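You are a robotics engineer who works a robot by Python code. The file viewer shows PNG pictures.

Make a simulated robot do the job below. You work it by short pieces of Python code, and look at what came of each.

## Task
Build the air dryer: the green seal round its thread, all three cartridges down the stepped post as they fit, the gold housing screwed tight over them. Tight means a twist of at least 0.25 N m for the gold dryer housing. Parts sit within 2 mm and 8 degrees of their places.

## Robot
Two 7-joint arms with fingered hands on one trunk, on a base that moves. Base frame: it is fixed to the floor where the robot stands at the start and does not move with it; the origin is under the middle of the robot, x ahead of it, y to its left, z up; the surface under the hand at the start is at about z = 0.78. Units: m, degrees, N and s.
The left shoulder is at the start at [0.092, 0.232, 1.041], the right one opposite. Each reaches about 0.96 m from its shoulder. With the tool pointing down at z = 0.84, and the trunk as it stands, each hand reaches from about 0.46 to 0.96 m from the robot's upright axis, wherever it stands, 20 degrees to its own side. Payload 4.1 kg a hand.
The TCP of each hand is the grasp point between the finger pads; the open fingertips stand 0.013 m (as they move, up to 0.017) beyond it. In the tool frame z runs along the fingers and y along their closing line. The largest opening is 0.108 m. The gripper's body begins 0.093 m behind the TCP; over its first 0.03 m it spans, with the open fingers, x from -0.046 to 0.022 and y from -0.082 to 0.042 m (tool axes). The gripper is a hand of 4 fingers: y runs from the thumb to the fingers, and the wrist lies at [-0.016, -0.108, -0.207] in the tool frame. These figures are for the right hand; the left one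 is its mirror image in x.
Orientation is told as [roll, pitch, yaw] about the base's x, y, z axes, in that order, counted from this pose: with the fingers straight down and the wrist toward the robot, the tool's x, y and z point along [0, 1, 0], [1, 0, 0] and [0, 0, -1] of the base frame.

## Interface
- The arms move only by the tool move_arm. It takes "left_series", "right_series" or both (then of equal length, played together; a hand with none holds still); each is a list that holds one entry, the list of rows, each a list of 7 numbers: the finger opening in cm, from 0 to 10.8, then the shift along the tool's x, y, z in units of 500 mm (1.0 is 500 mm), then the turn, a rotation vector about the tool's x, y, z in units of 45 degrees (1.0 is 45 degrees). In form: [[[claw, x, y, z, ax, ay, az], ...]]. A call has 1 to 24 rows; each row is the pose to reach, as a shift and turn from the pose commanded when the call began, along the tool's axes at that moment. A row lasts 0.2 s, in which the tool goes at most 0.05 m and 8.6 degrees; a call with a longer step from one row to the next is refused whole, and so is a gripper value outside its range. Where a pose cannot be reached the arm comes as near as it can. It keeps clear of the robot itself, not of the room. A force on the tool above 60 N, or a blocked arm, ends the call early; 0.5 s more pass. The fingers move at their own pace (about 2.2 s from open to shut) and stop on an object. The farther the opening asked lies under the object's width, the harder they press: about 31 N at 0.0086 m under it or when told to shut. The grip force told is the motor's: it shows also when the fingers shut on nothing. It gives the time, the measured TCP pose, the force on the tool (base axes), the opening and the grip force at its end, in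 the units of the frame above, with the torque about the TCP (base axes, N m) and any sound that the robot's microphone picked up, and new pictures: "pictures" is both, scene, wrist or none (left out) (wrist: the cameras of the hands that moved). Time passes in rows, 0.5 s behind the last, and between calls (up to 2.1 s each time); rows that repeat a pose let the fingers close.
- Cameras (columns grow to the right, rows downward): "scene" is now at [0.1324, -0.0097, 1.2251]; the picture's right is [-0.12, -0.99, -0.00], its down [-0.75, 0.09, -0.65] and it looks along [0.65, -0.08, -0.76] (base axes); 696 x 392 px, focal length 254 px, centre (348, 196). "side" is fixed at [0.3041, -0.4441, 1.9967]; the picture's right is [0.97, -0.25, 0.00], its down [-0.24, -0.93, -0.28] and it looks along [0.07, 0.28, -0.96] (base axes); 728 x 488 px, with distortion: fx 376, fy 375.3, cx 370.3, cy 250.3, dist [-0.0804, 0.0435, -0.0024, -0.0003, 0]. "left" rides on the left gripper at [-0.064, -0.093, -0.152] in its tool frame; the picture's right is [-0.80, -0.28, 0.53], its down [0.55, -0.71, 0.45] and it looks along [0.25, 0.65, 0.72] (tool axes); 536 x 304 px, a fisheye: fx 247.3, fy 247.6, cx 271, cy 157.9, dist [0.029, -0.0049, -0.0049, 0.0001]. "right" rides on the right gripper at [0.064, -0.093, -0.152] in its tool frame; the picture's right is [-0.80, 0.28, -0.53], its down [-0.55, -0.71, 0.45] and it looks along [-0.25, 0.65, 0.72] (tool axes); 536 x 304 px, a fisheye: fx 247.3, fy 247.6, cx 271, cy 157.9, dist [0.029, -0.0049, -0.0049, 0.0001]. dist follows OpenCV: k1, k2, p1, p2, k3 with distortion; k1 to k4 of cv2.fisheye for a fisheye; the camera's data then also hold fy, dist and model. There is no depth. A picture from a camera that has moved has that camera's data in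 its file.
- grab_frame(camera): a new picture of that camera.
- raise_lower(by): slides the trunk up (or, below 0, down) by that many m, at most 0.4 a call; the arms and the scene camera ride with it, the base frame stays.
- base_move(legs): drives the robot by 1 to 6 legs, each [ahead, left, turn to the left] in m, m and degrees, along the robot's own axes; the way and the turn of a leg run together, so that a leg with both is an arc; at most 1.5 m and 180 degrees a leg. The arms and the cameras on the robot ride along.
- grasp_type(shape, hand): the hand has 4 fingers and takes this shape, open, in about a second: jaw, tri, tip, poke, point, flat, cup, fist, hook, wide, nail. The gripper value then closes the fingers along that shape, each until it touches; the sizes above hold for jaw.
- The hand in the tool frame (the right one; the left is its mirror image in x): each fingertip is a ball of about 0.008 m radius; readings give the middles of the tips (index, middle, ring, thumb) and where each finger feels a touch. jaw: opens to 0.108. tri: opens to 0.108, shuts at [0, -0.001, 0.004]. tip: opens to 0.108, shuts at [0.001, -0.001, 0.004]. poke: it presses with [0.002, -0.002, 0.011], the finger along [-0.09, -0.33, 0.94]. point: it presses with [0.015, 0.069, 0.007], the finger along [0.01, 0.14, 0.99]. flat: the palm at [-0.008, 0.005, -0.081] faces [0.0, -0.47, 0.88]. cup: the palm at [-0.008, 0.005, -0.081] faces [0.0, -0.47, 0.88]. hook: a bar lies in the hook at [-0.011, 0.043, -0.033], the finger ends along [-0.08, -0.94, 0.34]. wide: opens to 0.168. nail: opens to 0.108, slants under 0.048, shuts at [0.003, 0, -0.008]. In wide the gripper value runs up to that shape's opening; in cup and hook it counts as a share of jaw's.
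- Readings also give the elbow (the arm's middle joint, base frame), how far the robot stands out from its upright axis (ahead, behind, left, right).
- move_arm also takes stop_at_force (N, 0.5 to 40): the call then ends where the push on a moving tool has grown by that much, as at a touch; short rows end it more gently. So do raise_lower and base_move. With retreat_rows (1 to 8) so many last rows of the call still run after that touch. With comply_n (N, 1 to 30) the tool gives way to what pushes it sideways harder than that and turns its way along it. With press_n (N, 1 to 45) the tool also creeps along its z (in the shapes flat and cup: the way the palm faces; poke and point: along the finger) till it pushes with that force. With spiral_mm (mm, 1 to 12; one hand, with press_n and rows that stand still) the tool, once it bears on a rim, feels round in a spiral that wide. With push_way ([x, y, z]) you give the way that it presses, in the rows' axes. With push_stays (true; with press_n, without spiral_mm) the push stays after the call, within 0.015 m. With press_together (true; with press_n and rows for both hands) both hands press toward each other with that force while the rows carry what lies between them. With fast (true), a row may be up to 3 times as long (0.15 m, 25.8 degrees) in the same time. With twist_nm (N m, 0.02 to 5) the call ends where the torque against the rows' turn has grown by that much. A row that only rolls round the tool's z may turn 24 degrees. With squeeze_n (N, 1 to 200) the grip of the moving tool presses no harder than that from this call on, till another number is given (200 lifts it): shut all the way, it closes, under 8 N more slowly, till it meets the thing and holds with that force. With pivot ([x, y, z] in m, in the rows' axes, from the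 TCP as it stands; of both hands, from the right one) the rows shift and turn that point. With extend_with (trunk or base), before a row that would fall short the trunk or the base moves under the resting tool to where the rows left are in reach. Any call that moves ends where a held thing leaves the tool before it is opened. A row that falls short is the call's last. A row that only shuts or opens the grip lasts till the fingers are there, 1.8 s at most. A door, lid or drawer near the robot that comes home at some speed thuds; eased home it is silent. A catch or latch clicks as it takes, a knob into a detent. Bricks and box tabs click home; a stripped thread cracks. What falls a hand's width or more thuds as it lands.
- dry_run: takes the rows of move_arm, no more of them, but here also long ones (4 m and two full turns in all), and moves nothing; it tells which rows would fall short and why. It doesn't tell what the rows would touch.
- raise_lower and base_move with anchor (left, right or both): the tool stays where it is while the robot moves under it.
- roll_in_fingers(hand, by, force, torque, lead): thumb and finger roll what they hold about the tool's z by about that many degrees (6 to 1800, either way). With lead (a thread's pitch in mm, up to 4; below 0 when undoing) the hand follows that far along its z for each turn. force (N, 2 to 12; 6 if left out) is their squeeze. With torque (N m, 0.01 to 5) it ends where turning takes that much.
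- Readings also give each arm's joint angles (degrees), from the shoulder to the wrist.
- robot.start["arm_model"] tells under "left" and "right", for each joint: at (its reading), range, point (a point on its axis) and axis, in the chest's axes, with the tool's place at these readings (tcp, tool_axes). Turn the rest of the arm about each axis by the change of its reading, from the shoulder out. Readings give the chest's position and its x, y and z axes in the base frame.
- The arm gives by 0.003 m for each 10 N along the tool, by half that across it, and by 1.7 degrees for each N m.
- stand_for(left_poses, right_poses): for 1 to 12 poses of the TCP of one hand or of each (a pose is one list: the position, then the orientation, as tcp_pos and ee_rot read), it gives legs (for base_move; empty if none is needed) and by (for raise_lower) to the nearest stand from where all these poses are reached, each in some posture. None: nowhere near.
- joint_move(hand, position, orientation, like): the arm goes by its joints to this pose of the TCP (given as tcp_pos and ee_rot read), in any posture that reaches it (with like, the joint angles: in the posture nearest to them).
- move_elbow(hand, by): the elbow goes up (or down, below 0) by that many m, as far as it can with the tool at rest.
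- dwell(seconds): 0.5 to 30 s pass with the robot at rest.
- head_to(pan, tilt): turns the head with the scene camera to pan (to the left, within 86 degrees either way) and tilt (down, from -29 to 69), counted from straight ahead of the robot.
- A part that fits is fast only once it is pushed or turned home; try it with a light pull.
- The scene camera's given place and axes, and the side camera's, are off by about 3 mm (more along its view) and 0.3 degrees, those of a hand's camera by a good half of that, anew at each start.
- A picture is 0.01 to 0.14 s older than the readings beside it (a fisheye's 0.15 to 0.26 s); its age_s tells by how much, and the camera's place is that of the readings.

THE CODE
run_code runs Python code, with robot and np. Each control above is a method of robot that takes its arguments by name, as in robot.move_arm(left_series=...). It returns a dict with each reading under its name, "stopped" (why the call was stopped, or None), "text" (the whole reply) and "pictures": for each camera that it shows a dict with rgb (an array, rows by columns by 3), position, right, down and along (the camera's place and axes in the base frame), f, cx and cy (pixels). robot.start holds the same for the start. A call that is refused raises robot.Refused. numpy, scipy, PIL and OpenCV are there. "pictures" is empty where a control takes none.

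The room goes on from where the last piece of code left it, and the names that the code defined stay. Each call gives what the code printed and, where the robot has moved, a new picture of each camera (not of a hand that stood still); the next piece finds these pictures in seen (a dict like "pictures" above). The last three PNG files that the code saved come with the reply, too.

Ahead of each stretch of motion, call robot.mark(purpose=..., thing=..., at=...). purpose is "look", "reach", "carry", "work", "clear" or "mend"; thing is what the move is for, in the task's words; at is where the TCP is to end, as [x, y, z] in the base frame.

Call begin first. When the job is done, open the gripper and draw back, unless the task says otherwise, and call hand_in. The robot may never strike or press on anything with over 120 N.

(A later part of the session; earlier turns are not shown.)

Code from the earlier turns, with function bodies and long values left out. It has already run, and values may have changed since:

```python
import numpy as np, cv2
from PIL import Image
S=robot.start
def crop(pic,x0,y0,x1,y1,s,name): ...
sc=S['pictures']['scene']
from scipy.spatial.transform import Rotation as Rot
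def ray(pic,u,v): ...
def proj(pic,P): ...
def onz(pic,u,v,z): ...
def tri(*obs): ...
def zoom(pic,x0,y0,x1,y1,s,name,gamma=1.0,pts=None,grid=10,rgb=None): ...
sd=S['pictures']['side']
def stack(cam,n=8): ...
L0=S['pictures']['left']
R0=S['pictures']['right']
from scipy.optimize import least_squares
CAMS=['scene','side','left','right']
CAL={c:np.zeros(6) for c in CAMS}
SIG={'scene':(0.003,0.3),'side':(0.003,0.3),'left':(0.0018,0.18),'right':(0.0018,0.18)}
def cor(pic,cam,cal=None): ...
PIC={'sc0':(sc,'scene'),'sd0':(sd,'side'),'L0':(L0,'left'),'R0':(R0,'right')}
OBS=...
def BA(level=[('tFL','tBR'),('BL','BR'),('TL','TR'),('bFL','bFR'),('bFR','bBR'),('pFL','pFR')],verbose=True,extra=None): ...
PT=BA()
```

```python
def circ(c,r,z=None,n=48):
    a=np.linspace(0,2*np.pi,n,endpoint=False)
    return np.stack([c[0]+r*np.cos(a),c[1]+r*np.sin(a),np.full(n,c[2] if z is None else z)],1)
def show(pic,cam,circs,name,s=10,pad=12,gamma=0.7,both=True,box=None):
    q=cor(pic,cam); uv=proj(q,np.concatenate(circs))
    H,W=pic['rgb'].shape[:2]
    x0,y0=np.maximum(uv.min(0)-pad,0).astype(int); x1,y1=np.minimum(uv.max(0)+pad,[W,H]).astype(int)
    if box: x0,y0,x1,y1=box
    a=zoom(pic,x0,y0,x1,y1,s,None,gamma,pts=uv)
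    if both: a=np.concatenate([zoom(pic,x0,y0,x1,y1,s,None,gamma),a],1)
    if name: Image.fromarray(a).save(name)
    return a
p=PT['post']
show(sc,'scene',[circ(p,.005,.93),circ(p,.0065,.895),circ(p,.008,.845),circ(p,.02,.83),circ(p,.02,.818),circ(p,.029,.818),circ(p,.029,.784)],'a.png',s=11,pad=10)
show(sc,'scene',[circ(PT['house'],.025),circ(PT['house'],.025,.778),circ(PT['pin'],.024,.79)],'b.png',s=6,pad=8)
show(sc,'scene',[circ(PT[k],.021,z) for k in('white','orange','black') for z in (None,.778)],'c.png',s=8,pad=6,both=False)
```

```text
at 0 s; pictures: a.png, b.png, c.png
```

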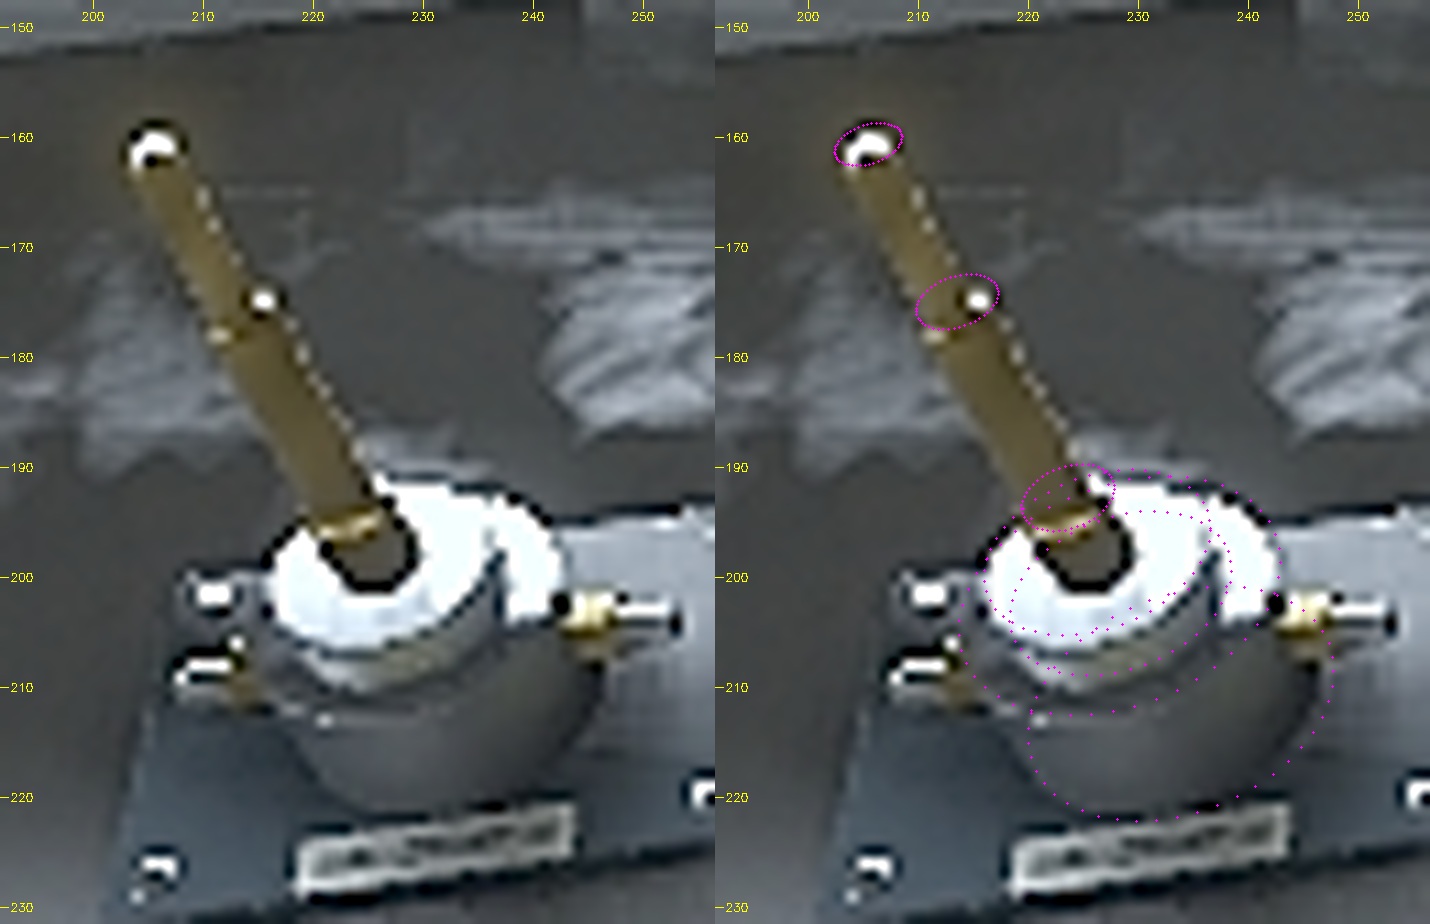

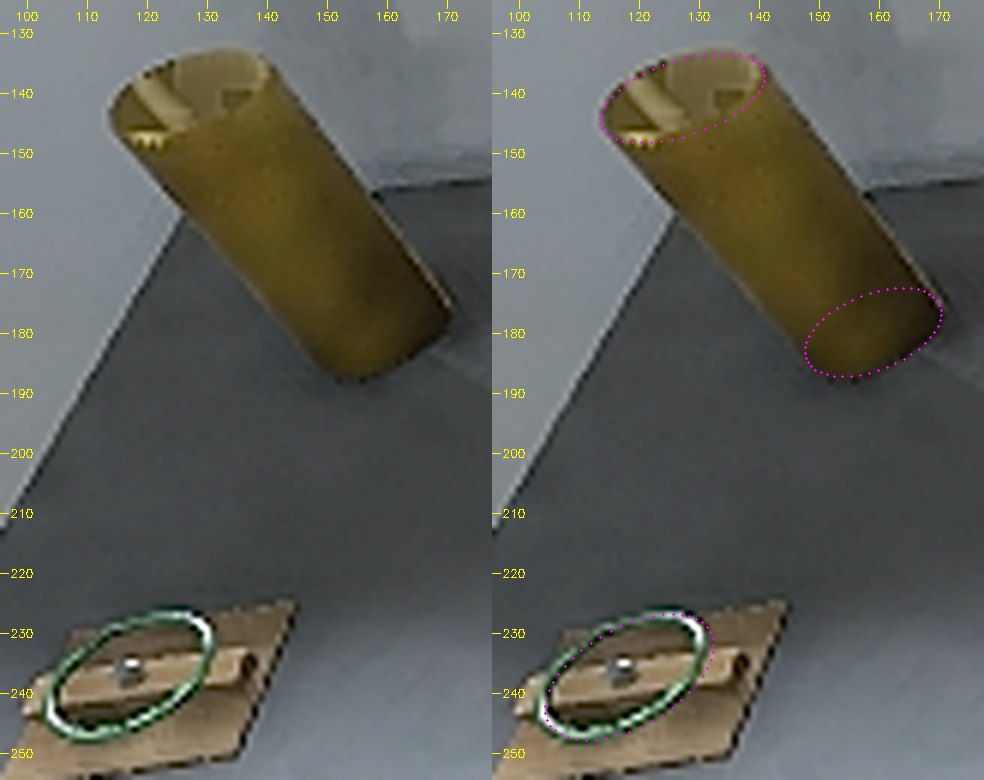

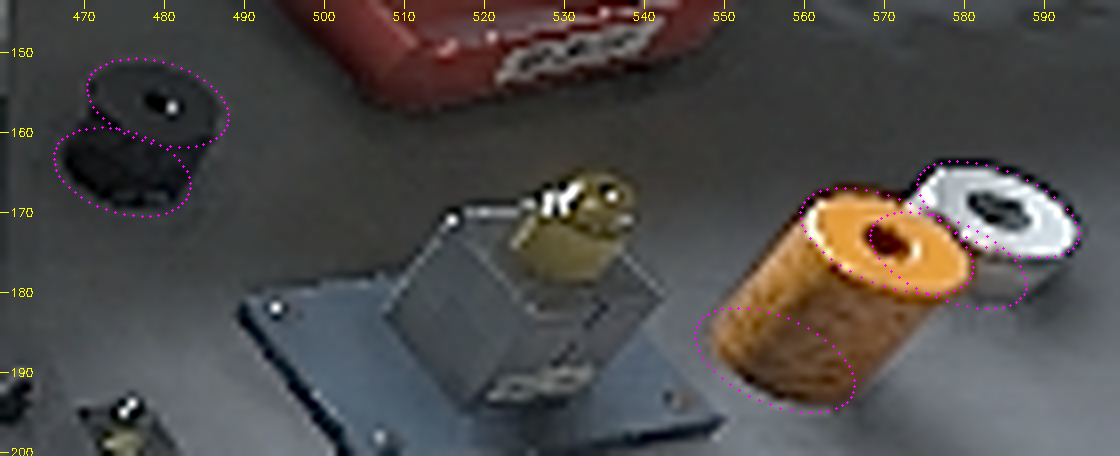

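```python
from scipy.spatial.transform import Slerp
from scipy.interpolate import CubicSpline, PchipInterpolator
R00=np.array([[0,1,0],[1,0,0],[0,0,-1.]]).T
def Rm(e): return Rot.from_euler('xyz',e,degrees=True).as_matrix()@R00
def Eu(R): return Rot.from_matrix(R@R00.T).as_euler('xyz',degrees=True)
ST={'r':S}
def meas(h,r=None):
    r=r or ST['r']; return np.array(r[h+'_tcp_pos'],float),Rm(r[h+'_ee_rot'])
CMD={h:meas(h) for h in('left','right')}
GR={'left':10.8,'right':10.8}
def rows_for(h,poses,grips):
    p0,R0_=CMD[h]; out=[]
    for (p,R),g in zip(poses,grips):
        d=R0_.T@(np.array(p)-p0)/0.5
        w=np.degrees(Rot.from_matrix(R0_.T@R).as_rotvec())/45
        out.append([float(g)]+[float(x) for x in d]+[float(x) for x in w])
    return out
def dry(h,poses):
    r=robot.dry_run(**{h+'_series':[rows_for(h,poses,[GR[h]]*len(poses))]})
    return r['text']
def path(h,wps,v=0.042,w=7.5,n=None,ease=True,start=None):
    """smooth path through waypoints (p,R) from the commanded pose"""
    W=[start or CMD[h]]+[(np.array(p,float),R) for p,R in wps]
    P=np.array([a for a,b in W]); Rs=Rot.from_matrix([b for a,b in W])
    seg=[max(np.linalg.norm(P[i+1]-P[i])/v,np.degrees((Rs[i].inv()*Rs[i+1]).magnitude())/w,1e-3) for i in range(len(W)-1)]
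    t=np.concatenate([[0],np.cumsum(seg)])
    fp=PchipInterpolator(t,P) if len(W)>2 else (lambda s:P[0]+np.outer(s/t[-1],P[1]-P[0]))
    sl=Slerp(t,Rs)
    ss=np.linspace(0,t[-1],600); pp=fp(ss); rr=sl(ss)
    ds=np.maximum(np.linalg.norm(np.diff(pp,axis=0),axis=1)/v,np.degrees((rr[:-1].inv()*rr[1:]).magnitude())/w)+1e-9
    L=np.concatenate([[0],np.cumsum(ds)])
    if n is None: n=max(2,int(np.ceil(L[-1]+(2 if ease else 0))))
    k=np.arange(n)+0.5
    vel=np.minimum(1,np.minimum(k,n-k)/2.0) if ease else np.ones(n)
    u=np.cumsum(vel)/vel.sum()*L[-1]
    s=np.clip(np.interp(u,L,ss),0,t[-1])
    return list(zip(fp(s),sl(s).as_matrix()))
def brief(r,hs=('left','right')):
    print('t',r['time'],'stopped:',r['stopped'])
    for h in hs:
        print(' ',h,r[h+'_tcp_pos'],r[h+'_ee_rot'],'F',r[h+'_force'],'M',r[h+'_moment'],'w',r[h+'_width'],'gf',r[h+'_finger_force'])
def go(pl=None,pr=None,gl=None,gr=None,full=False,**kw):
    a={};n=max(len(pl or []),len(pr or []))
    act=[]
    for h,ps,g in(('left',pl,gl),('right',pr,gr)):
        if ps is None: continue
        ps=list(ps)+[ps[-1]]*(n-len(ps))
        g=GR[h] if g is None else g
        g=[g]*n if np.isscalar(g) else list(g)+[g[-1]]*(n-len(g))
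        a[h+'_series']=[rows_for(h,ps,g)]; act.append((h,ps[-1],g[-1]))
    r=robot.move_arm(**a,**kw); ST['r']=r
    for h,p,g in act:
        GR[h]=g
        free=r['stopped'] is None and not any(k in kw for k in('press_n','comply_n'))
        CMD[h]=(np.array(p[0]),p[1]) if free else meas(h,r)
    if full or r['stopped']: print(r['text'])
    else: brief(r,[h for h,_,_ in act])
    return r
# check convention with camera
p,R=meas('left'); print(p+R@np.array([-0.064,-0.093,-0.152]),L0['position'])
def RT(h,yaw,tilt=0):
    # lean about the closing line toward the hand's little-finger side
    return Rm([-tilt if h=='left' else tilt,0,yaw])
print(RT('left',0,30)[:,2], RT('right',0,30)[:,2])
post=PT['post']; 
for yaw in(-30,-15,0,15,30):
    print('L',yaw,dry('left',[((.441,.414,.90),RT('left',yaw,30)),((.441,.414,.795),RT('left',yaw,30)),((.441,.414,.96),RT('left',yaw,30)),((.486,.2,.96),RT('left',yaw,30)),((.486,.2,.825),RT('left',yaw,30))]))
```

```text
[0.5025 0.0919 1.3372] [0.5032 0.0907 1.3357]
[ 0.    -0.5   -0.866] [ 0.     0.5   -0.866]
L -30 every row is in reach
left fingertips at the last pose, as now bent (base frame): [[0.533, 0.162, 0.826], [0.543, 0.176, 0.816], [0.551, 0.191, 0.811], [0.435, 0.236, 0.82]]
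L -15 every row is in reach
left fingertips at the last pose, as now bent (base frame): [[0.542, 0.176, 0.826], [0.547, 0.192, 0.816], [0.552, 0.209, 0.811], [0.428, 0.222, 0.819]]
L 0 every row is in reach
left fingertips at the last pose, as now bent (base frame): [[0.546, 0.191, 0.826], [0.547, 0.208, 0.816], [0.547, 0.225, 0.811], [0.424, 0.206, 0.819]]
L 15 every row is in reach
left fingertips at the last pose, as now bent (base frame): [[0.547, 0.208, 0.826], [0.544, 0.224, 0.816], [0.539, 0.241, 0.811], [0.425, 0.19, 0.819]]
L 30 left hand would fall short: row 1, 2, 3, 4, 5 (row 1: joint 1, 4 at its end (1 is at the shoulder); short by 0.081 m and 9.0 degrees; another posture of the arm reaches the last pose; with extend_with the robot looks for a place from which the rows are in reach)
left fingertips at the last pose, as now bent (base frame): [[0.543, 0.223, 0.826], [0.536, 0.238, 0.816], [0.527, 0.253, 0.811], [0.43, 0.175, 0.819]]
at 0 s; pictures: scene, side
```

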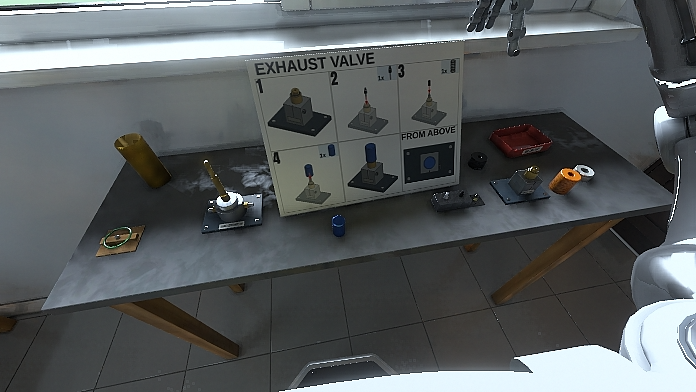

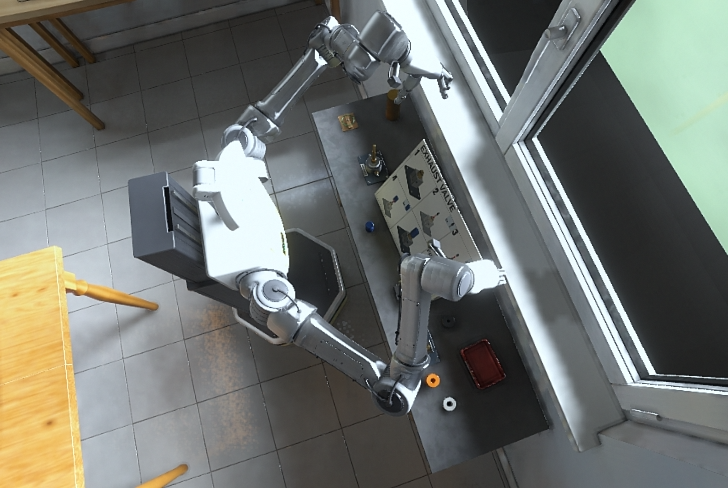

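```python
AM=S['arm_model']
def chest(r=None):
    r=r or ST['r']; return np.array(r['chest position']),np.array(r['chest axes']).T
def fk(h,q,ch=None,pts=False):
    m=AM[h]; cp,cR=ch or chest()
    R=np.eye(3);t=np.zeros(3);J=[]
    for i in range(7):
        a=np.array(m['axis'][i]);a/=np.linalg.norm(a);p=np.array(m['point'][i])
        J.append(cp+cR@(R@p+t))
        Ri=Rot.from_rotvec(a*np.radians(q[i]-m['at'][i])).as_matrix()
        t=t+R@(p-Ri@p);R=R@Ri
    P=cp+cR@(R@np.array(m['tcp'])+t); RR=cR@R@np.array(m['tool_axes']).T
    return (P,RR,np.array(J)) if pts else (P,RR)
print(fk('left',S['left_joint angles']),meas('left'))
def ik(h,p,R,q0,ch=None):
    rg=np.array(AM[h]['range']);mid=rg.mean(1);hw=(rg[:,1]-rg[:,0])/2
    def f(q):
        P,RR=fk(h,q,ch)
        return np.concatenate([(P-p)*1000,np.degrees(Rot.from_matrix(RR@R.T).as_rotvec())*3,0.6*((q-mid)/hw)**3,(q-q0)*0.002])
    s=least_squares(f,np.clip(q0,rg[:,0]+.1,rg[:,1]-.1),bounds=(rg[:,0],rg[:,1]),max_nfev=60)
    e=f(s.x); return s.x,np.linalg.norm(e[:6]),np.min(hw-abs(s.x-mid))
for dx,dz in((0,0),(0,.12),(-.1,.0),(-.1,.1)):
    cp,cR=chest(); ch=(cp+[dx,0,dz],cR); print('stand',dx,dz)
    for sgn in(1,-1):
        q=np.array([50,40,-20,110,70,-70,50.]); o=[]
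        for yaw in range(-20,sgn*170,sgn*20):
            q,e,m=ik('left',np.array([.486,.2,.92]),RT('left',yaw),q,ch); o.append((yaw,round(e),round(m)))
            if e>5:break
        print('  screw',o)
    for tilt in(0,25):
        q=np.array([65,40,-16,110,73,-90,53.]);o=[]
        for yaw in(15,30,45,60,75):
            q,e,m=ik('right',np.array([.486,.2,.84]),RT('right',yaw,tilt),q,ch); o.append((yaw,round(e),round(m)))
        print('  right post',tilt,o,q.round())
```

```text
(array([0.5905, 0.1569, 1.186 ]), array([[-0.0006,  1.    ,  0.0014],
       [ 1.    ,  0.0006,  0.0003],
       [ 0.0003,  0.0014, -1.    ]])) (array([0.5953, 0.1557, 1.185 ]), array([[ 0.0017,  1.    , -0.0017],
       [ 1.    , -0.0017,  0.    ],
       [ 0.    , -0.0017, -1.    ]]))
stand 0 0
  screw [(-20, 15, 0)]
  screw [(-20, 15, 0)]
  right post 0 [(15, 0, 28), (30, 0, 27), (45, 0, 27), (60, 0, 28), (75, 0, 31)] [ 89.  25. -77. 113.  68. -55.  39.]
  right post 25 [(15, 0, 22), (30, 0, 24), (45, 0, 28), (60, 0, 34), (75, 0, 42)] [ 79.  23. -63. 102.  93. -57.  23.]
stand 0 0.12
  screw [(-20, 12, 0)]
  screw [(-20, 12, 0)]
  right post 0 [(15, 0, 25), (30, 0, 32), (45, 0, 32), (60, 0, 33), (75, 0, 35)] [ 74.  20. -81. 109.  53. -54.  36.]
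  right post 25 [(15, 0, 29), (30, 0, 30), (45, 0, 33), (60, 0, 38), (75, 0, 42)] [ 69.  19. -69.  98.  85. -53.  17.]
stand -0.1 0.0
  screw [(-20, 0, 12), (0, 0, 10), (20, 0, 10), (40, 0, 13), (60, 0, 19), (80, 0, 15), (100, 0, 7), (120, 0, 0), (140, 0, 0), (160, 36, 0)]
  screw [(-20, 0, 12), (-40, 0, 16), (-60, 0, 23), (-80, 0, 32), (-100, 0, 35), (-120, 0, 26), (-140, 0, 18), (-160, 0, 11)]
  right post 0 [(15, 0, 36), (30, 0, 42), (45, 0, 43), (60, 0, 45), (75, 0, 45)] [ 88.  22. -72.  95.  79. -55.  18.]
  right post 25 [(15, 0, 37), (30, 0, 40), (45, 0, 46), (60, 0, 45), (75, 0, 40)] [ 81.  17. -58.  77. 101. -65.   3.]
stand -0.1 0.1
  screw [(-20, 0, 12), (0, 0, 10), (20, 0, 10), (40, 0, 13), (60, 0, 18), (80, 0, 7), (100, 0, 0), (120, 0, 0), (140, 4, 0), (160, 37, 0)]
  screw [(-20, 0, 12), (-40, 0, 16), (-60, 0, 22), (-80, 0, 30), (-100, 0, 39), (-120, 0, 32), (-140, 0, 24), (-160, 0, 18)]
  right post 0 [(15, 0, 32), (30, 0, 39), (45, 0, 41), (60, 0, 42), (75, 0, 42)] [ 78.  19. -75.  92.  69. -51.  17.]
  right post 25 [(15, 0, 38), (30, 0, 43), (45, 0, 44), (60, 0, 42), (75, 0, 37)] [ 74.  14. -62.  74.  98. -60.  -3.]
at 0 s; pictures: none, as the robot has not moved
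```

```python
print(onz(cor(sd,'side'),62,250,.75),onz(cor(sd,'side'),75,400,.75),onz(cor(sd,'side'),158,308,0))
robot.mark(purpose='reach',thing='green seal',at=[0.441,0.414,0.795])
r=robot.base_move(legs=[[-0.12,0,0]]); ST['r']=r
r2=robot.grasp_type(shape='tip',hand='left'); ST['r']=r2; print(r2['text'])
for h in CMD: CMD[h]=meas(h)
```

```text
[-0.6659  0.1822  0.75  ] [-0.6378 -0.3412  0.75  ] [-0.7363  0.0916  0.    ]
time: 2.5
left_tcp_pos: [0.4749, 0.1569, 1.1842]
left_ee_rot: [0.1, 0.1, 0.0]
left_force: [-1.1, -0.5, 0.0]
left_moment: [0.03, -0.03, 0.03]
left_width: 0.1038
left_finger_force: 0.1
left_shape: tip
left_fingertips: [[-0.0002, 0.0605, 0.0047], [0.0102, -0.0036, -0.0473], [0.0275, -0.0087, -0.0573], [0.0073, -0.0613, 0.0022]]
left_joint angles: [96.6, 53.8, -36.9, 107.9, 80.7, -115.5, 68.4]
left_elbow: [0.2842, 0.4197, 1.1631]
right_tcp_pos: [0.476, -0.3143, 1.0705]
right_ee_rot: [0.0, 0.1, 0.1]
right_force: [-0.4, 0.2, -0.4]
right_moment: [-0.01, 0.01, -0.01]
right_width: 0.1079
right_finger_force: 0.1
right_shape: jaw
right_fingertips: [[0.0092, 0.0607, 0.0038], [-0.0101, 0.0619, 0.0038], [-0.028, 0.0621, 0.0002], [-0.0068, -0.0619, 0.0023]]
right_joint angles: [65.2, 64.4, -16.4, 119.2, 73.2, -112.0, 53.5]
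right_elbow: [0.2244, -0.5215, 1.0323]
trunk travel left (down, up): [-0.525, 0.415]
robot x, y, heading: [-0.1191, 0.002, 0.2]
stands out: [0.678, 0.289, 0.496, 0.607]
chest position: [-0.1156, -0.0006, 1.0178]
chest axes: [[1.0, 0.0019, -0.0042], [-0.0019, 1.0, 0.0006], [0.0042, -0.0006, 1.0]]
head pan, tilt: [-6.6, 49.1]
at 3 s; pictures: scene, right, left, side
```

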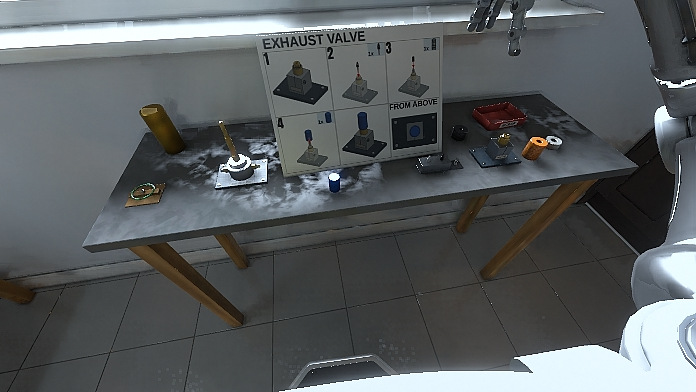

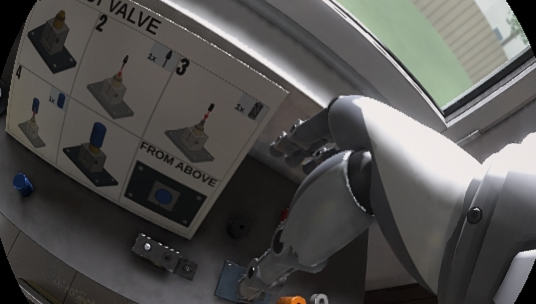

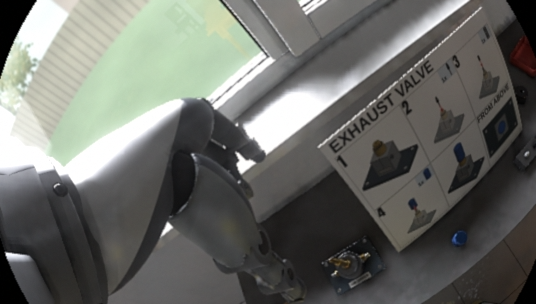

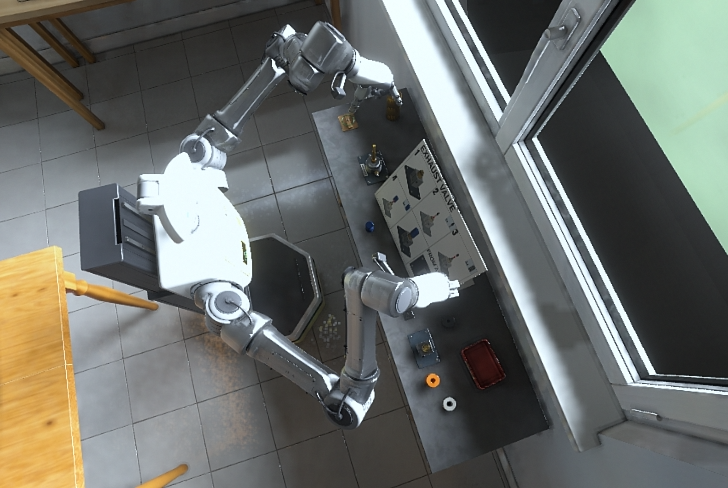

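```python
sc1,L1,R1,sd1=seen['scene'],seen['left'],seen['right'],seen['side']
Rs=RT('left',3,30)
ps=path('left',[((0.455,0.33,1.02),RT('left',2,20)),((0.441,0.416,0.87),Rs),((0.441,0.416,0.845),Rs)])
print(len(ps),dry('left',ps))
robot.mark(purpose='reach',thing='green seal',at=[0.441,0.416,0.845])
r=go(pl=ps,gl=list(np.linspace(10.3,6.8,len(ps))),full=True)
```

```text
13 every row is in reach
left fingertips at the last pose, as now bent (base frame): [[0.499, 0.418, 0.843], [0.433, 0.449, 0.882], [0.428, 0.468, 0.882], [0.378, 0.419, 0.84]]
time: 6.4
left_tcp_pos: [0.4402, 0.4175, 0.8464]
left_ee_rot: [-30.2, -0.2, 3.0]
left_force: [1.4, -0.2, 0.6]
left_moment: [0.01, 0.03, -0.02]
left_width: 0.0701
left_finger_force: 0.0
left_shape: tip
left_fingertips: [[0.0005, 0.0418, 0.0044], [0.0099, -0.004, -0.0507], [0.0275, -0.0068, -0.0594], [0.004, -0.042, 0.0028]]
left_joint angles: [29.9, 104.1, -40.6, 122.1, 95.7, -26.5, 45.2]
left_elbow: [0.0009, 0.6109, 1.1101]
right_tcp_pos: [0.4763, -0.3135, 1.0711]
right_ee_rot: [0.0, 0.1, 0.1]
right_force: [-0.3, 0.2, 0.1]
right_moment: [-0.02, 0.01, 0.01]
right_width: 0.1079
right_finger_force: 0.1
right_shape: jaw
right_fingertips: [[0.0092, 0.0607, 0.0038], [-0.0101, 0.0619, 0.0038], [-0.028, 0.0621, 0.0002], [-0.0068, -0.0619, 0.0023]]
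right_joint angles: [65.3, 64.3, -16.5, 119.0, 73.2, -111.9, 53.4]
right_elbow: [0.2246, -0.5245, 1.0313]
left joints allow a turn about the tool's z of: [0.0, -140.0]
trunk travel left (down, up): [-0.525, 0.415]
robot x, y, heading: [-0.1191, 0.002, 0.2]
stands out: [0.678, 0.289, 0.689, 0.606]
chest position: [-0.1165, 0.0012, 1.018]
chest axes: [[1.0, 0.0019, -0.0033], [-0.0019, 1.0, -0.0006], [0.0033, 0.0006, 1.0]]
head pan, tilt: [-6.6, 49.1]
at 6 s; pictures: scene, left, side
```

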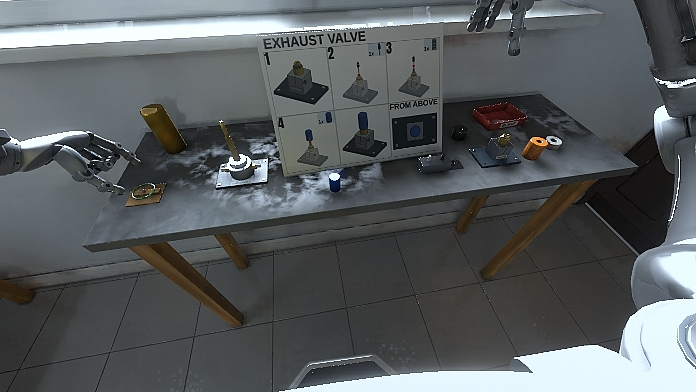

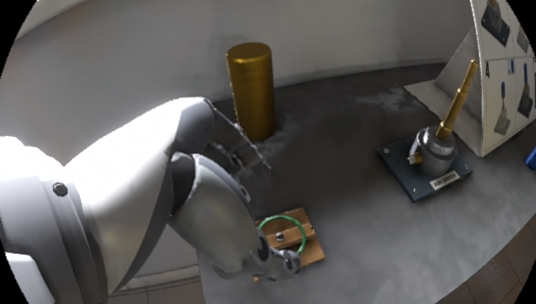

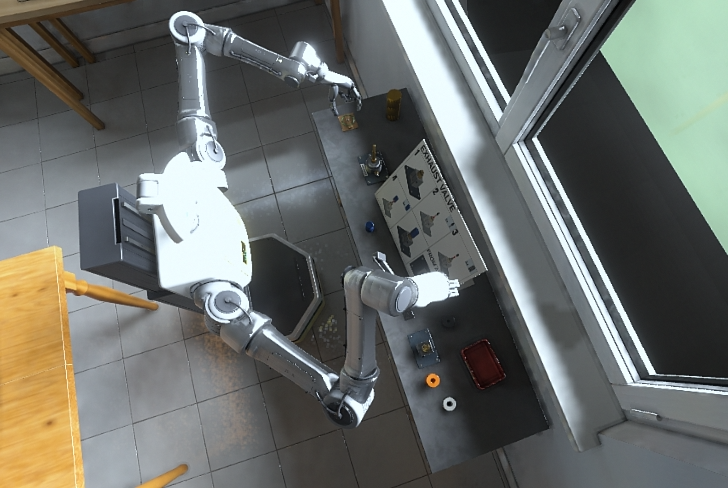

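```python
def grab(cam,n=1):
    ps=[robot.grab_frame(camera=cam)['pictures'][cam] for i in range(n)]
    p=dict(ps[-1]); p['rgb']=np.mean([q['rgb'] for q in ps],0).round().astype(np.uint8); return p
L2=grab('left',4); sc2=grab('scene',4)
print(L2['position'],seen['left']['position'])
def tips(h,r=None):
    r=r or ST['r']; p,R=meas(h,r); return p+np.array(r[h+'_fingertips'])@R.T
print(tips('left'))
q=cor(L2,'left')
pp=proj(q,np.concatenate([tips('left'),[PT[k] for k in('pin','bFL','bFR','bBR','pFL','pFR','post','house','BL')]]))
print(pp)
zoom(L2,230,150,340,290,8,'a.png',0.7,pts=pp)
zoom(L2,365,50,495,210,7,'b.png',0.7,pts=pp)
zoom(sc2,70,95,280,215,6,'c.png',0.7,pts=proj(cor(sc2,'scene'),np.concatenate([tips('left'),[PT[k] for k in('pin','bFL','bFR','bBR','pFL','pFR','post','house','BL')]])))
```

```text
[0.3445 0.4321 1.0118] [0.3445 0.4321 1.0118]
[[0.482  0.4179 0.8425]
 [0.4343 0.4513 0.8852]
 [0.4305 0.4707 0.8839]
 [0.3982 0.4173 0.8418]]
[[261.5017 170.4037]
 [219.5287 196.2199]
 [191.1749 208.4117]
 [287.1336 259.7786]
 [279.0621 233.406 ]
 [253.6403 276.5493]
 [323.1775 254.2881]
 [300.6732 205.4074]
 [410.9621 199.9328]
 [469.197  170.5593]
 [470.2517  61.542 ]
 [248.4362  52.9924]
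 [479.9278 157.0138]]
at 6 s; pictures: a.png, b.png, c.png
```

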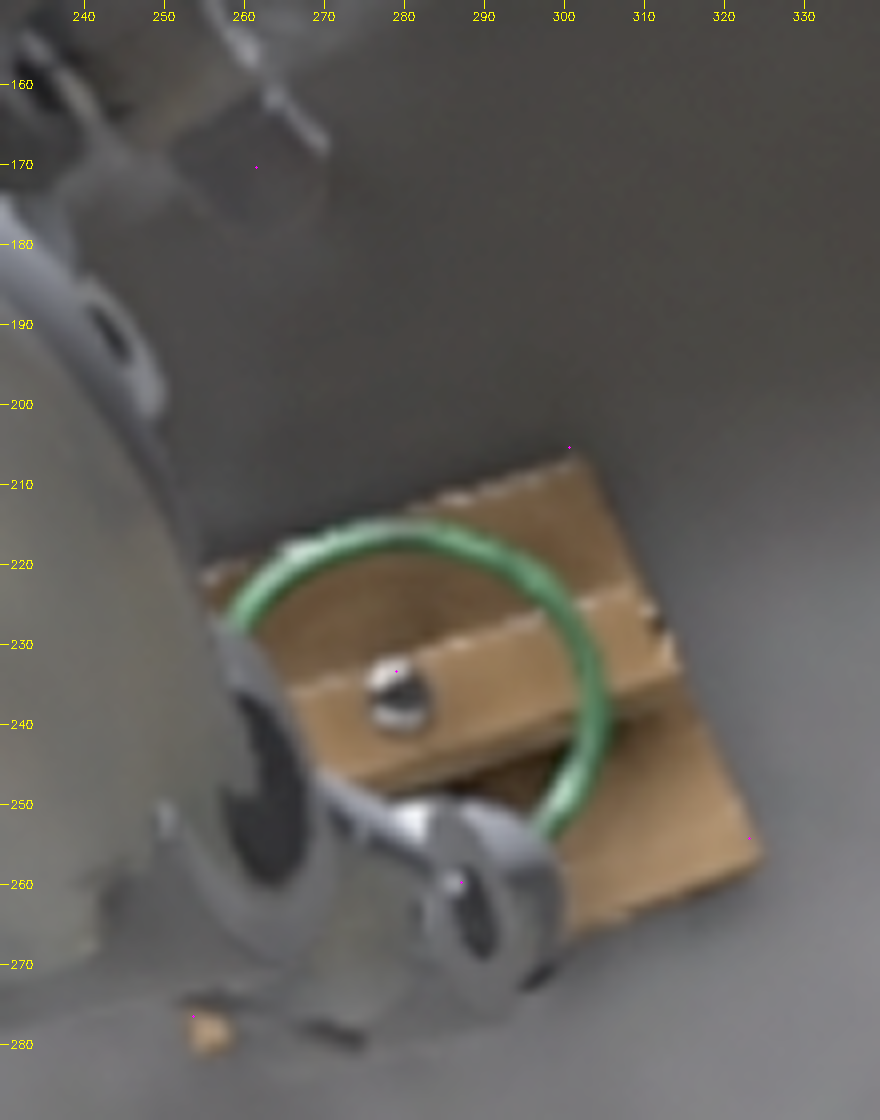

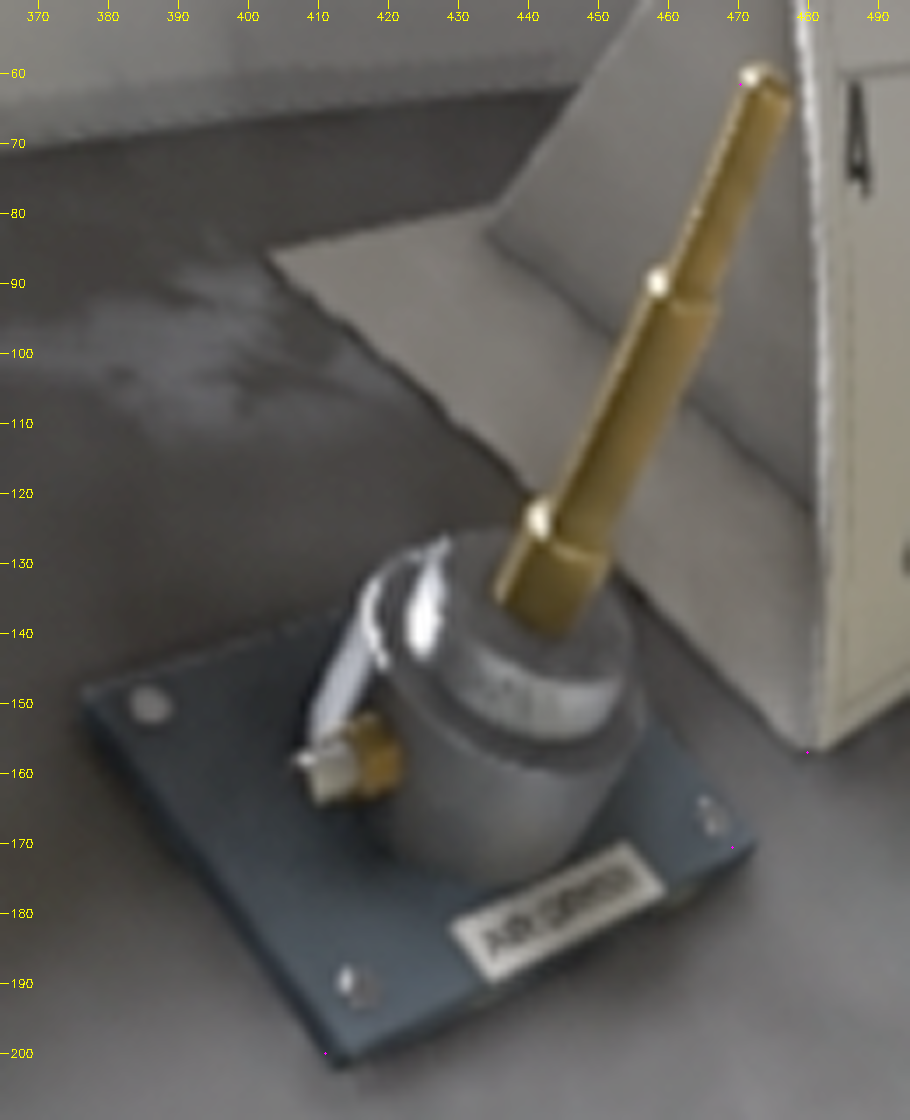

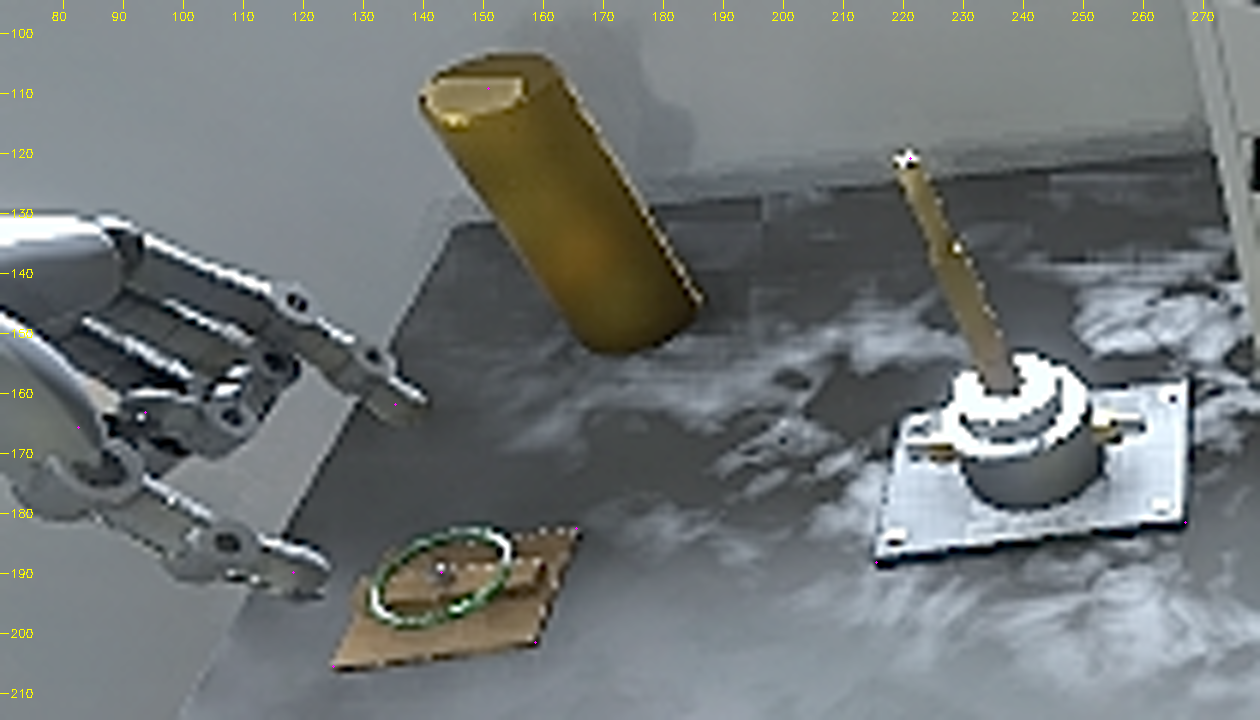

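```python
zoom(L2,215,30,295,150,8,'a.png',0.7)
zoom(L1,310,130,480,304,6,'b.png',0.7,pts=proj(cor(L1,'left'),[PT[k] for k in('TL','p1l','p1r','x1','pFL','pFR','post','cap','BL')]))
zoom(R1,100,80,350,304,5,'c.png',0.6,pts=proj(cor(R1,'right'),[PT[k] for k in('TR','BR','bc','x2','p2','p3','black','orange','white')]))
```

```text
at 6 s; pictures: a.png, b.png, c.png
```

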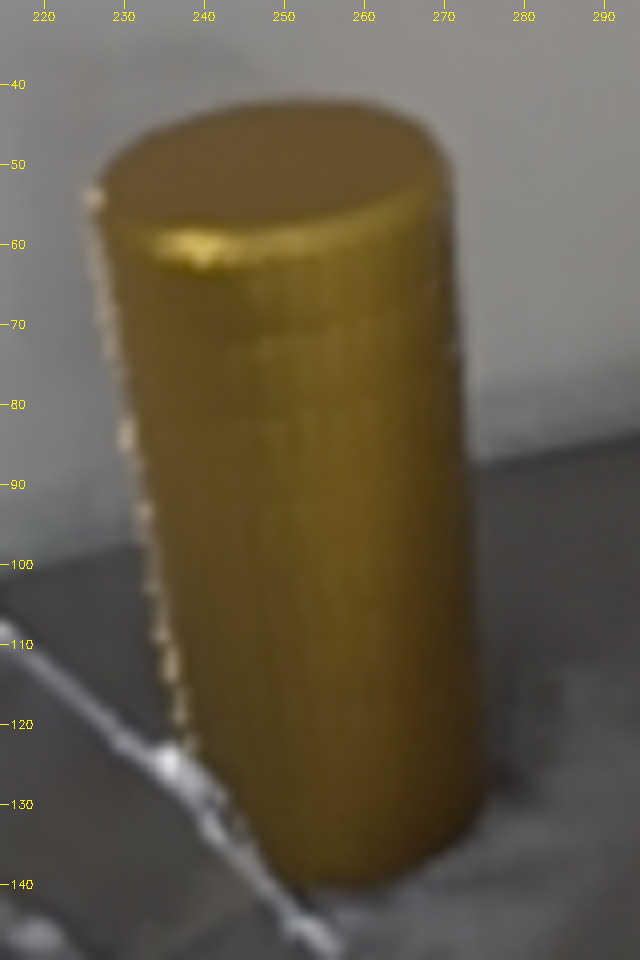

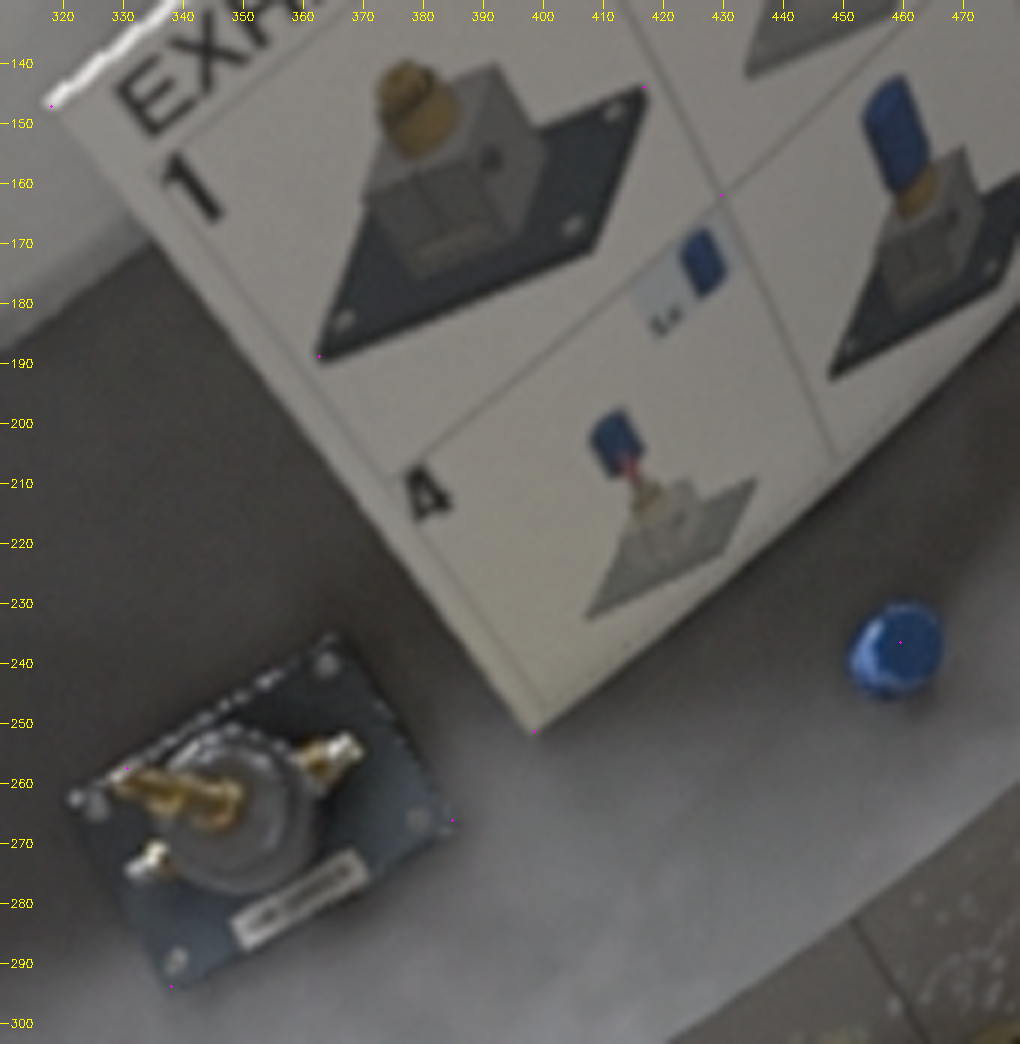

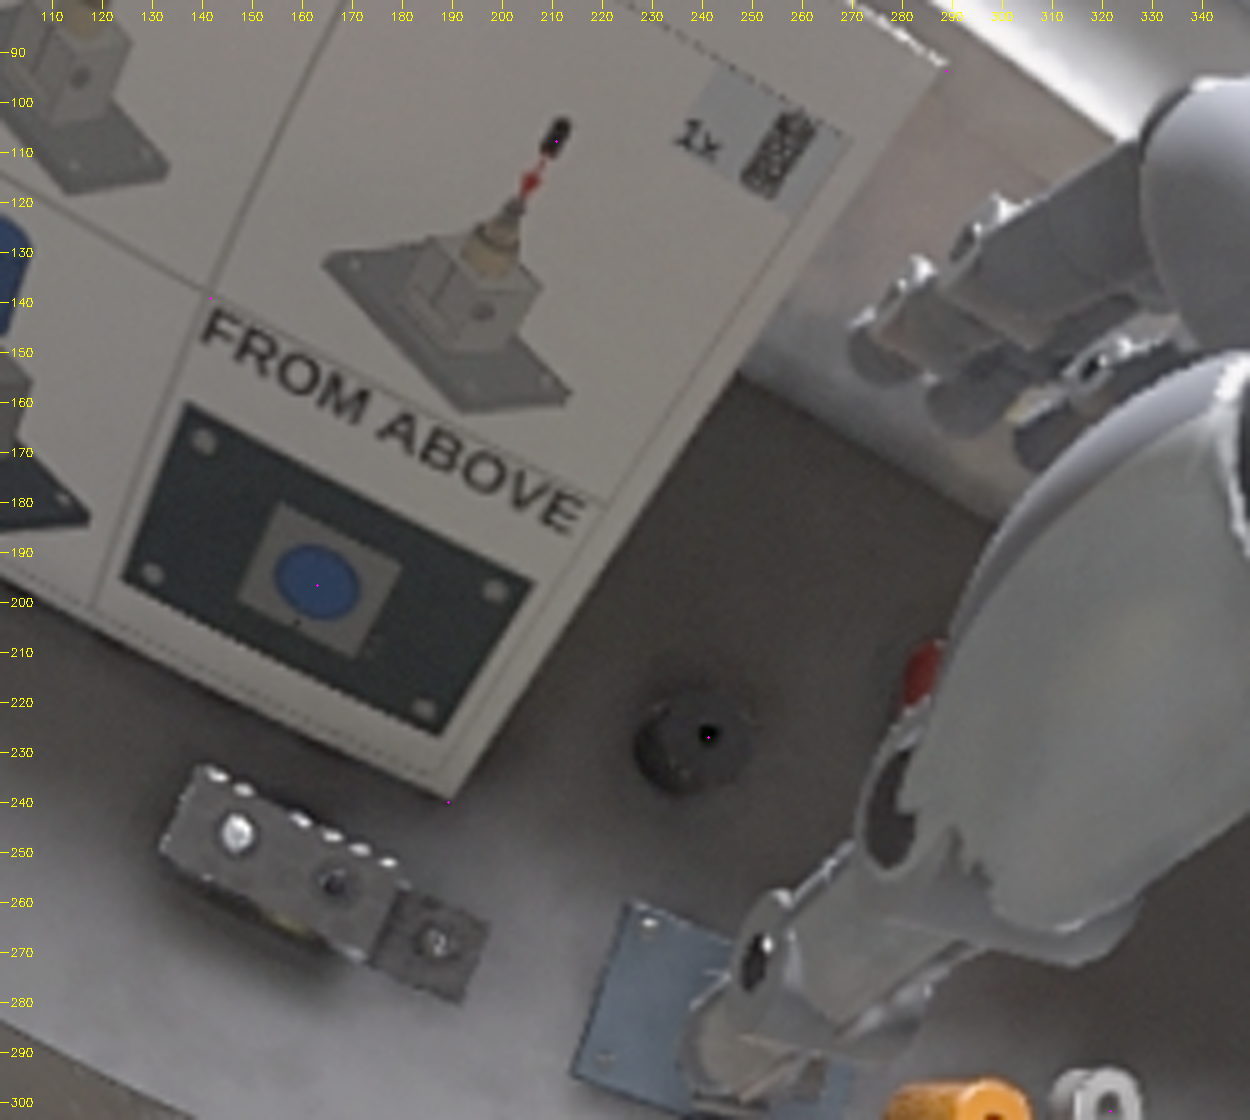

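```python
PIC.update({'L1':(L1,'left'),'R1':(R1,'right'),'L2':(L2,'left'),'sc2':(sc2,'scene')})
def add(k,**d):
    for n,uv in d.items(): OBS.setdefault(n,{})[k]=uv
add('L2',bFR=(324.8,256.3),bBR=(302,206.5),pin=(279.3,235),pFL=(413.3,200.3),pFR=(472.3,170.3),post=(474,61.5),BL=(482,157),house=(248.3,50.3),
    s1=(415.3,190.3),s2=(466,166),s3=(385.8,150.3))
add('L1',TL=(317.3,147),p1l=(362.3,189.8),p1r=(417.2,143.6),x1=(430,162.3),BL=(398.5,252),cap=(460.5,236.5),post=(330.5,259.5),pFL=(338,294.5),pFR=(385,267),s1=(338.8,290),s2=(379.2,266),s3=(325.5,263.7))
add('R1',TR=(288.8,92.8),BR=(189.3,239.3),bc=(163,196),x2=(141.3,138.3),p3=(210.8,107),black=(241.2,226.3),white=(321.6,301.3))
add('sc2',bFL=(125,205.8),bFR=(158.7,201.4),bBR=(165.8,182.7),pFL=(215.5,188),pFR=(267,181.2),post=(220.5,121),house=(150.8,108.6),pin=(143,189.3),s1=(218.7,184),s2=(263,178.5))
add('sc0',s1=(206,226.3),s2=(256.3,219.3))
PT=BA(level=[('tFL','tBR'),('BL','BR'),('TL','TR'),('bFL','bFR'),('bFR','bBR'),('pFL','pFR'),('s1','s2'),('s1','s3')])
def greenpix(pic,box,th=14):
    x0,y0,x1,y1=box; im=pic['rgb'][y0:y1,x0:x1].astype(float)
    g=im[...,1]-np.maximum(im[...,0],im[...,2]); ys,xs=np.nonzero(g>th)
    return np.stack([xs+x0,ys+y0],1),g[ys,xs]
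def fitring(views,x0,fixr=None,fixz=None):
    def f(x):
        out=[]
        c=circ([x[0],x[1],fixz or x[2]],fixr or x[3],n=720)
        for q,(uv,w) in views:
            pp=proj(q,c); d=np.sqrt(((uv[:,None]-pp[None])**2).sum(2).min(1)); out+=list(d*np.sqrt(w/w.mean()))
        return np.array(out)
    s=least_squares(f,x0,x_scale=0.001,diff_step=1e-4,loss='soft_l1'); return s.x,np.sqrt(np.mean(s.fun**2))
V=[(cor(L2,'left'),greenpix(L2,(255,210,310,260))),(cor(sc,'scene'),greenpix(sc,(100,222,135,252),8)),(cor(sc2,'scene'),greenpix(sc2,(128,180,158,202),8))]
print([len(v[1][0]) for v in V])
ring,e=fitring(V,[.44,.414,.791,.0235]); print(ring,e)
print(fitring(V[:1],[.44,.414,.791,.0235],fixz=ring[2]))
show(L2,'left',[circ(ring[:3],ring[3])],'a.png',s=8,pad=12)
```

```text
scene [-1.5186  3.4417 -9.4735] [-0.3437 -0.0133 -0.0892]
side [ 0.8731  0.6982 -0.8476] [-0.0779  0.027   0.024 ]
left [ 0.1224 -1.3605 -0.8738] [-0.2924  0.0356  0.0252]
right [-0.2552 -0.6094 -0.1166] [-0.2892  0.0768  0.0729]
TL [0.6095 0.1189 1.0445] {'sc0': 0.0, 'L0': 0.1, 'sd0': 0.3, 'L1': 0.2}
TR [ 0.6571 -0.3016  1.0447] {'sc0': 0.2, 'R0': 0.1, 'R1': 0.2}
BL [0.4564 0.0991 0.7875] {'sc0': 0.9, 'L0': 0.7, 'sd0': 0.4, 'L2': 0.4, 'L1': 0.3}
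BR [ 0.5056 -0.3161  0.7873] {'sc0': 0.4, 'R0': 0.1, 'R1': 0.3}
p1l [0.5543 0.0971 0.9521] {'sc0': 0.4, 'L0': 0.1, 'sd0': 0.2, 'L1': 0.8}
p1r [ 0.5682 -0.0246  0.9499] {'sc0': 0.1, 'L0': 0.4, 'sd0': 0.4, 'L1': 0.2}
x1 [ 0.5439 -0.0339  0.9064] {'sc0': 0.5, 'L0': 0.8, 'R0': 0.2, 'sd0': 0.6, 'L1': 0.2}
x2 [ 0.5601 -0.1682  0.9046] {'sc0': 0.2, 'R0': 0.4, 'R1': 0.3}
bc [ 0.5297 -0.2385  0.8419] {'sc0': 0.1, 'R0': 0.2, 'R1': 0.1}
cap [ 0.4101 -0.0206  0.818 ] {'sc0': 0.0, 'L0': 0.6, 'sd0': 0.1, 'L1': 0.6}
p2 [ 0.5967 -0.0953  0.9825] {'sc0': 0.1, 'L0': 0.3, 'R0': 0.2, 'sd0': 0.2}
p3 [ 0.612  -0.2294  0.9848] {'sc0': 0.2, 'R0': 0.3, 'sd0': 0.4, 'R1': 0.1}
black [ 0.5706 -0.3897  0.8091] {'sc0': 0.4, 'R0': 0.2, 'sd0': 0.2, 'R1': 0.2}
orange [ 0.4704 -0.5479  0.8291] {'sc0': 0.1, 'sd0': 0.1}
white [ 0.5031 -0.6283  0.8009] {'sc0': 0.2, 'sd0': 0.2, 'R1': 0.2}
house [0.6069 0.4021 0.8992] {'sc0': 0.5, 'sd0': 0.9, 'L0': 1.8, 'L2': 0.2, 'sc2': 0.1}
post [0.4814 0.2014 0.9324] {'sc0': 0.6, 'sd0': 0.6, 'L2': 0.2, 'L1': 0.4, 'sc2': 0.4}
pin [0.4377 0.4143 0.7969] {'sc0': 0.2, 'sd0': 0.1, 'L2': 0.1, 'sc2': 0.4}
bFL [0.4051 0.4471 0.7841] {'sc0': 0.2, 'sd0': 0.1, 'sc2': 0.2}
bFR [0.4093 0.3773 0.7841] {'sc0': 0.0, 'sd0': 0.2, 'L2': 0.0, 'sc2': 0.1}
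bBR [0.4686 0.3819 0.784 ] {'sc0': 0.2, 'sd0': 0.6, 'L2': 0.0, 'sc2': 0.1}
pFL [0.4351 0.2577 0.7866] {'sc0': 0.2, 'sd0': 0.1, 'L2': 0.1, 'L1': 0.2, 'sc2': 0.1}
pFR [0.4427 0.1392 0.7873] {'sc0': 0.2, 'sd0': 0.3, 'L2': 0.3, 'L1': 0.2, 'sc2': 0.2}
tFL [0.3138 0.4907 0.7784] {'sc0': 0.1, 'sd0': 0.4}
tBR [ 0.7811 -0.7818  0.7784] {'sc0': 0.0, 'sd0': 0.0}
s1 [0.4443 0.2505 0.7905] {'L2': 0.1, 'L1': 0.4, 'sc2': 0.4, 'sc0': 0.8}
s2 [0.4507 0.1488 0.7908] {'L2': 0.1, 'L1': 0.2, 'sc2': 0.2, 'sc0': 0.4}
s3 [0.5107 0.2546 0.7905] {'L2': 0.3, 'L1': 0.6}
[248, 145, 70]
[0.4356 0.4144 0.796  0.0225] 0.8051592354018486
(array([0.4355, 0.4145, 0.7984, 0.0225]), np.float64(0.9182682284832686))
at 6 s; pictures: a.png
```

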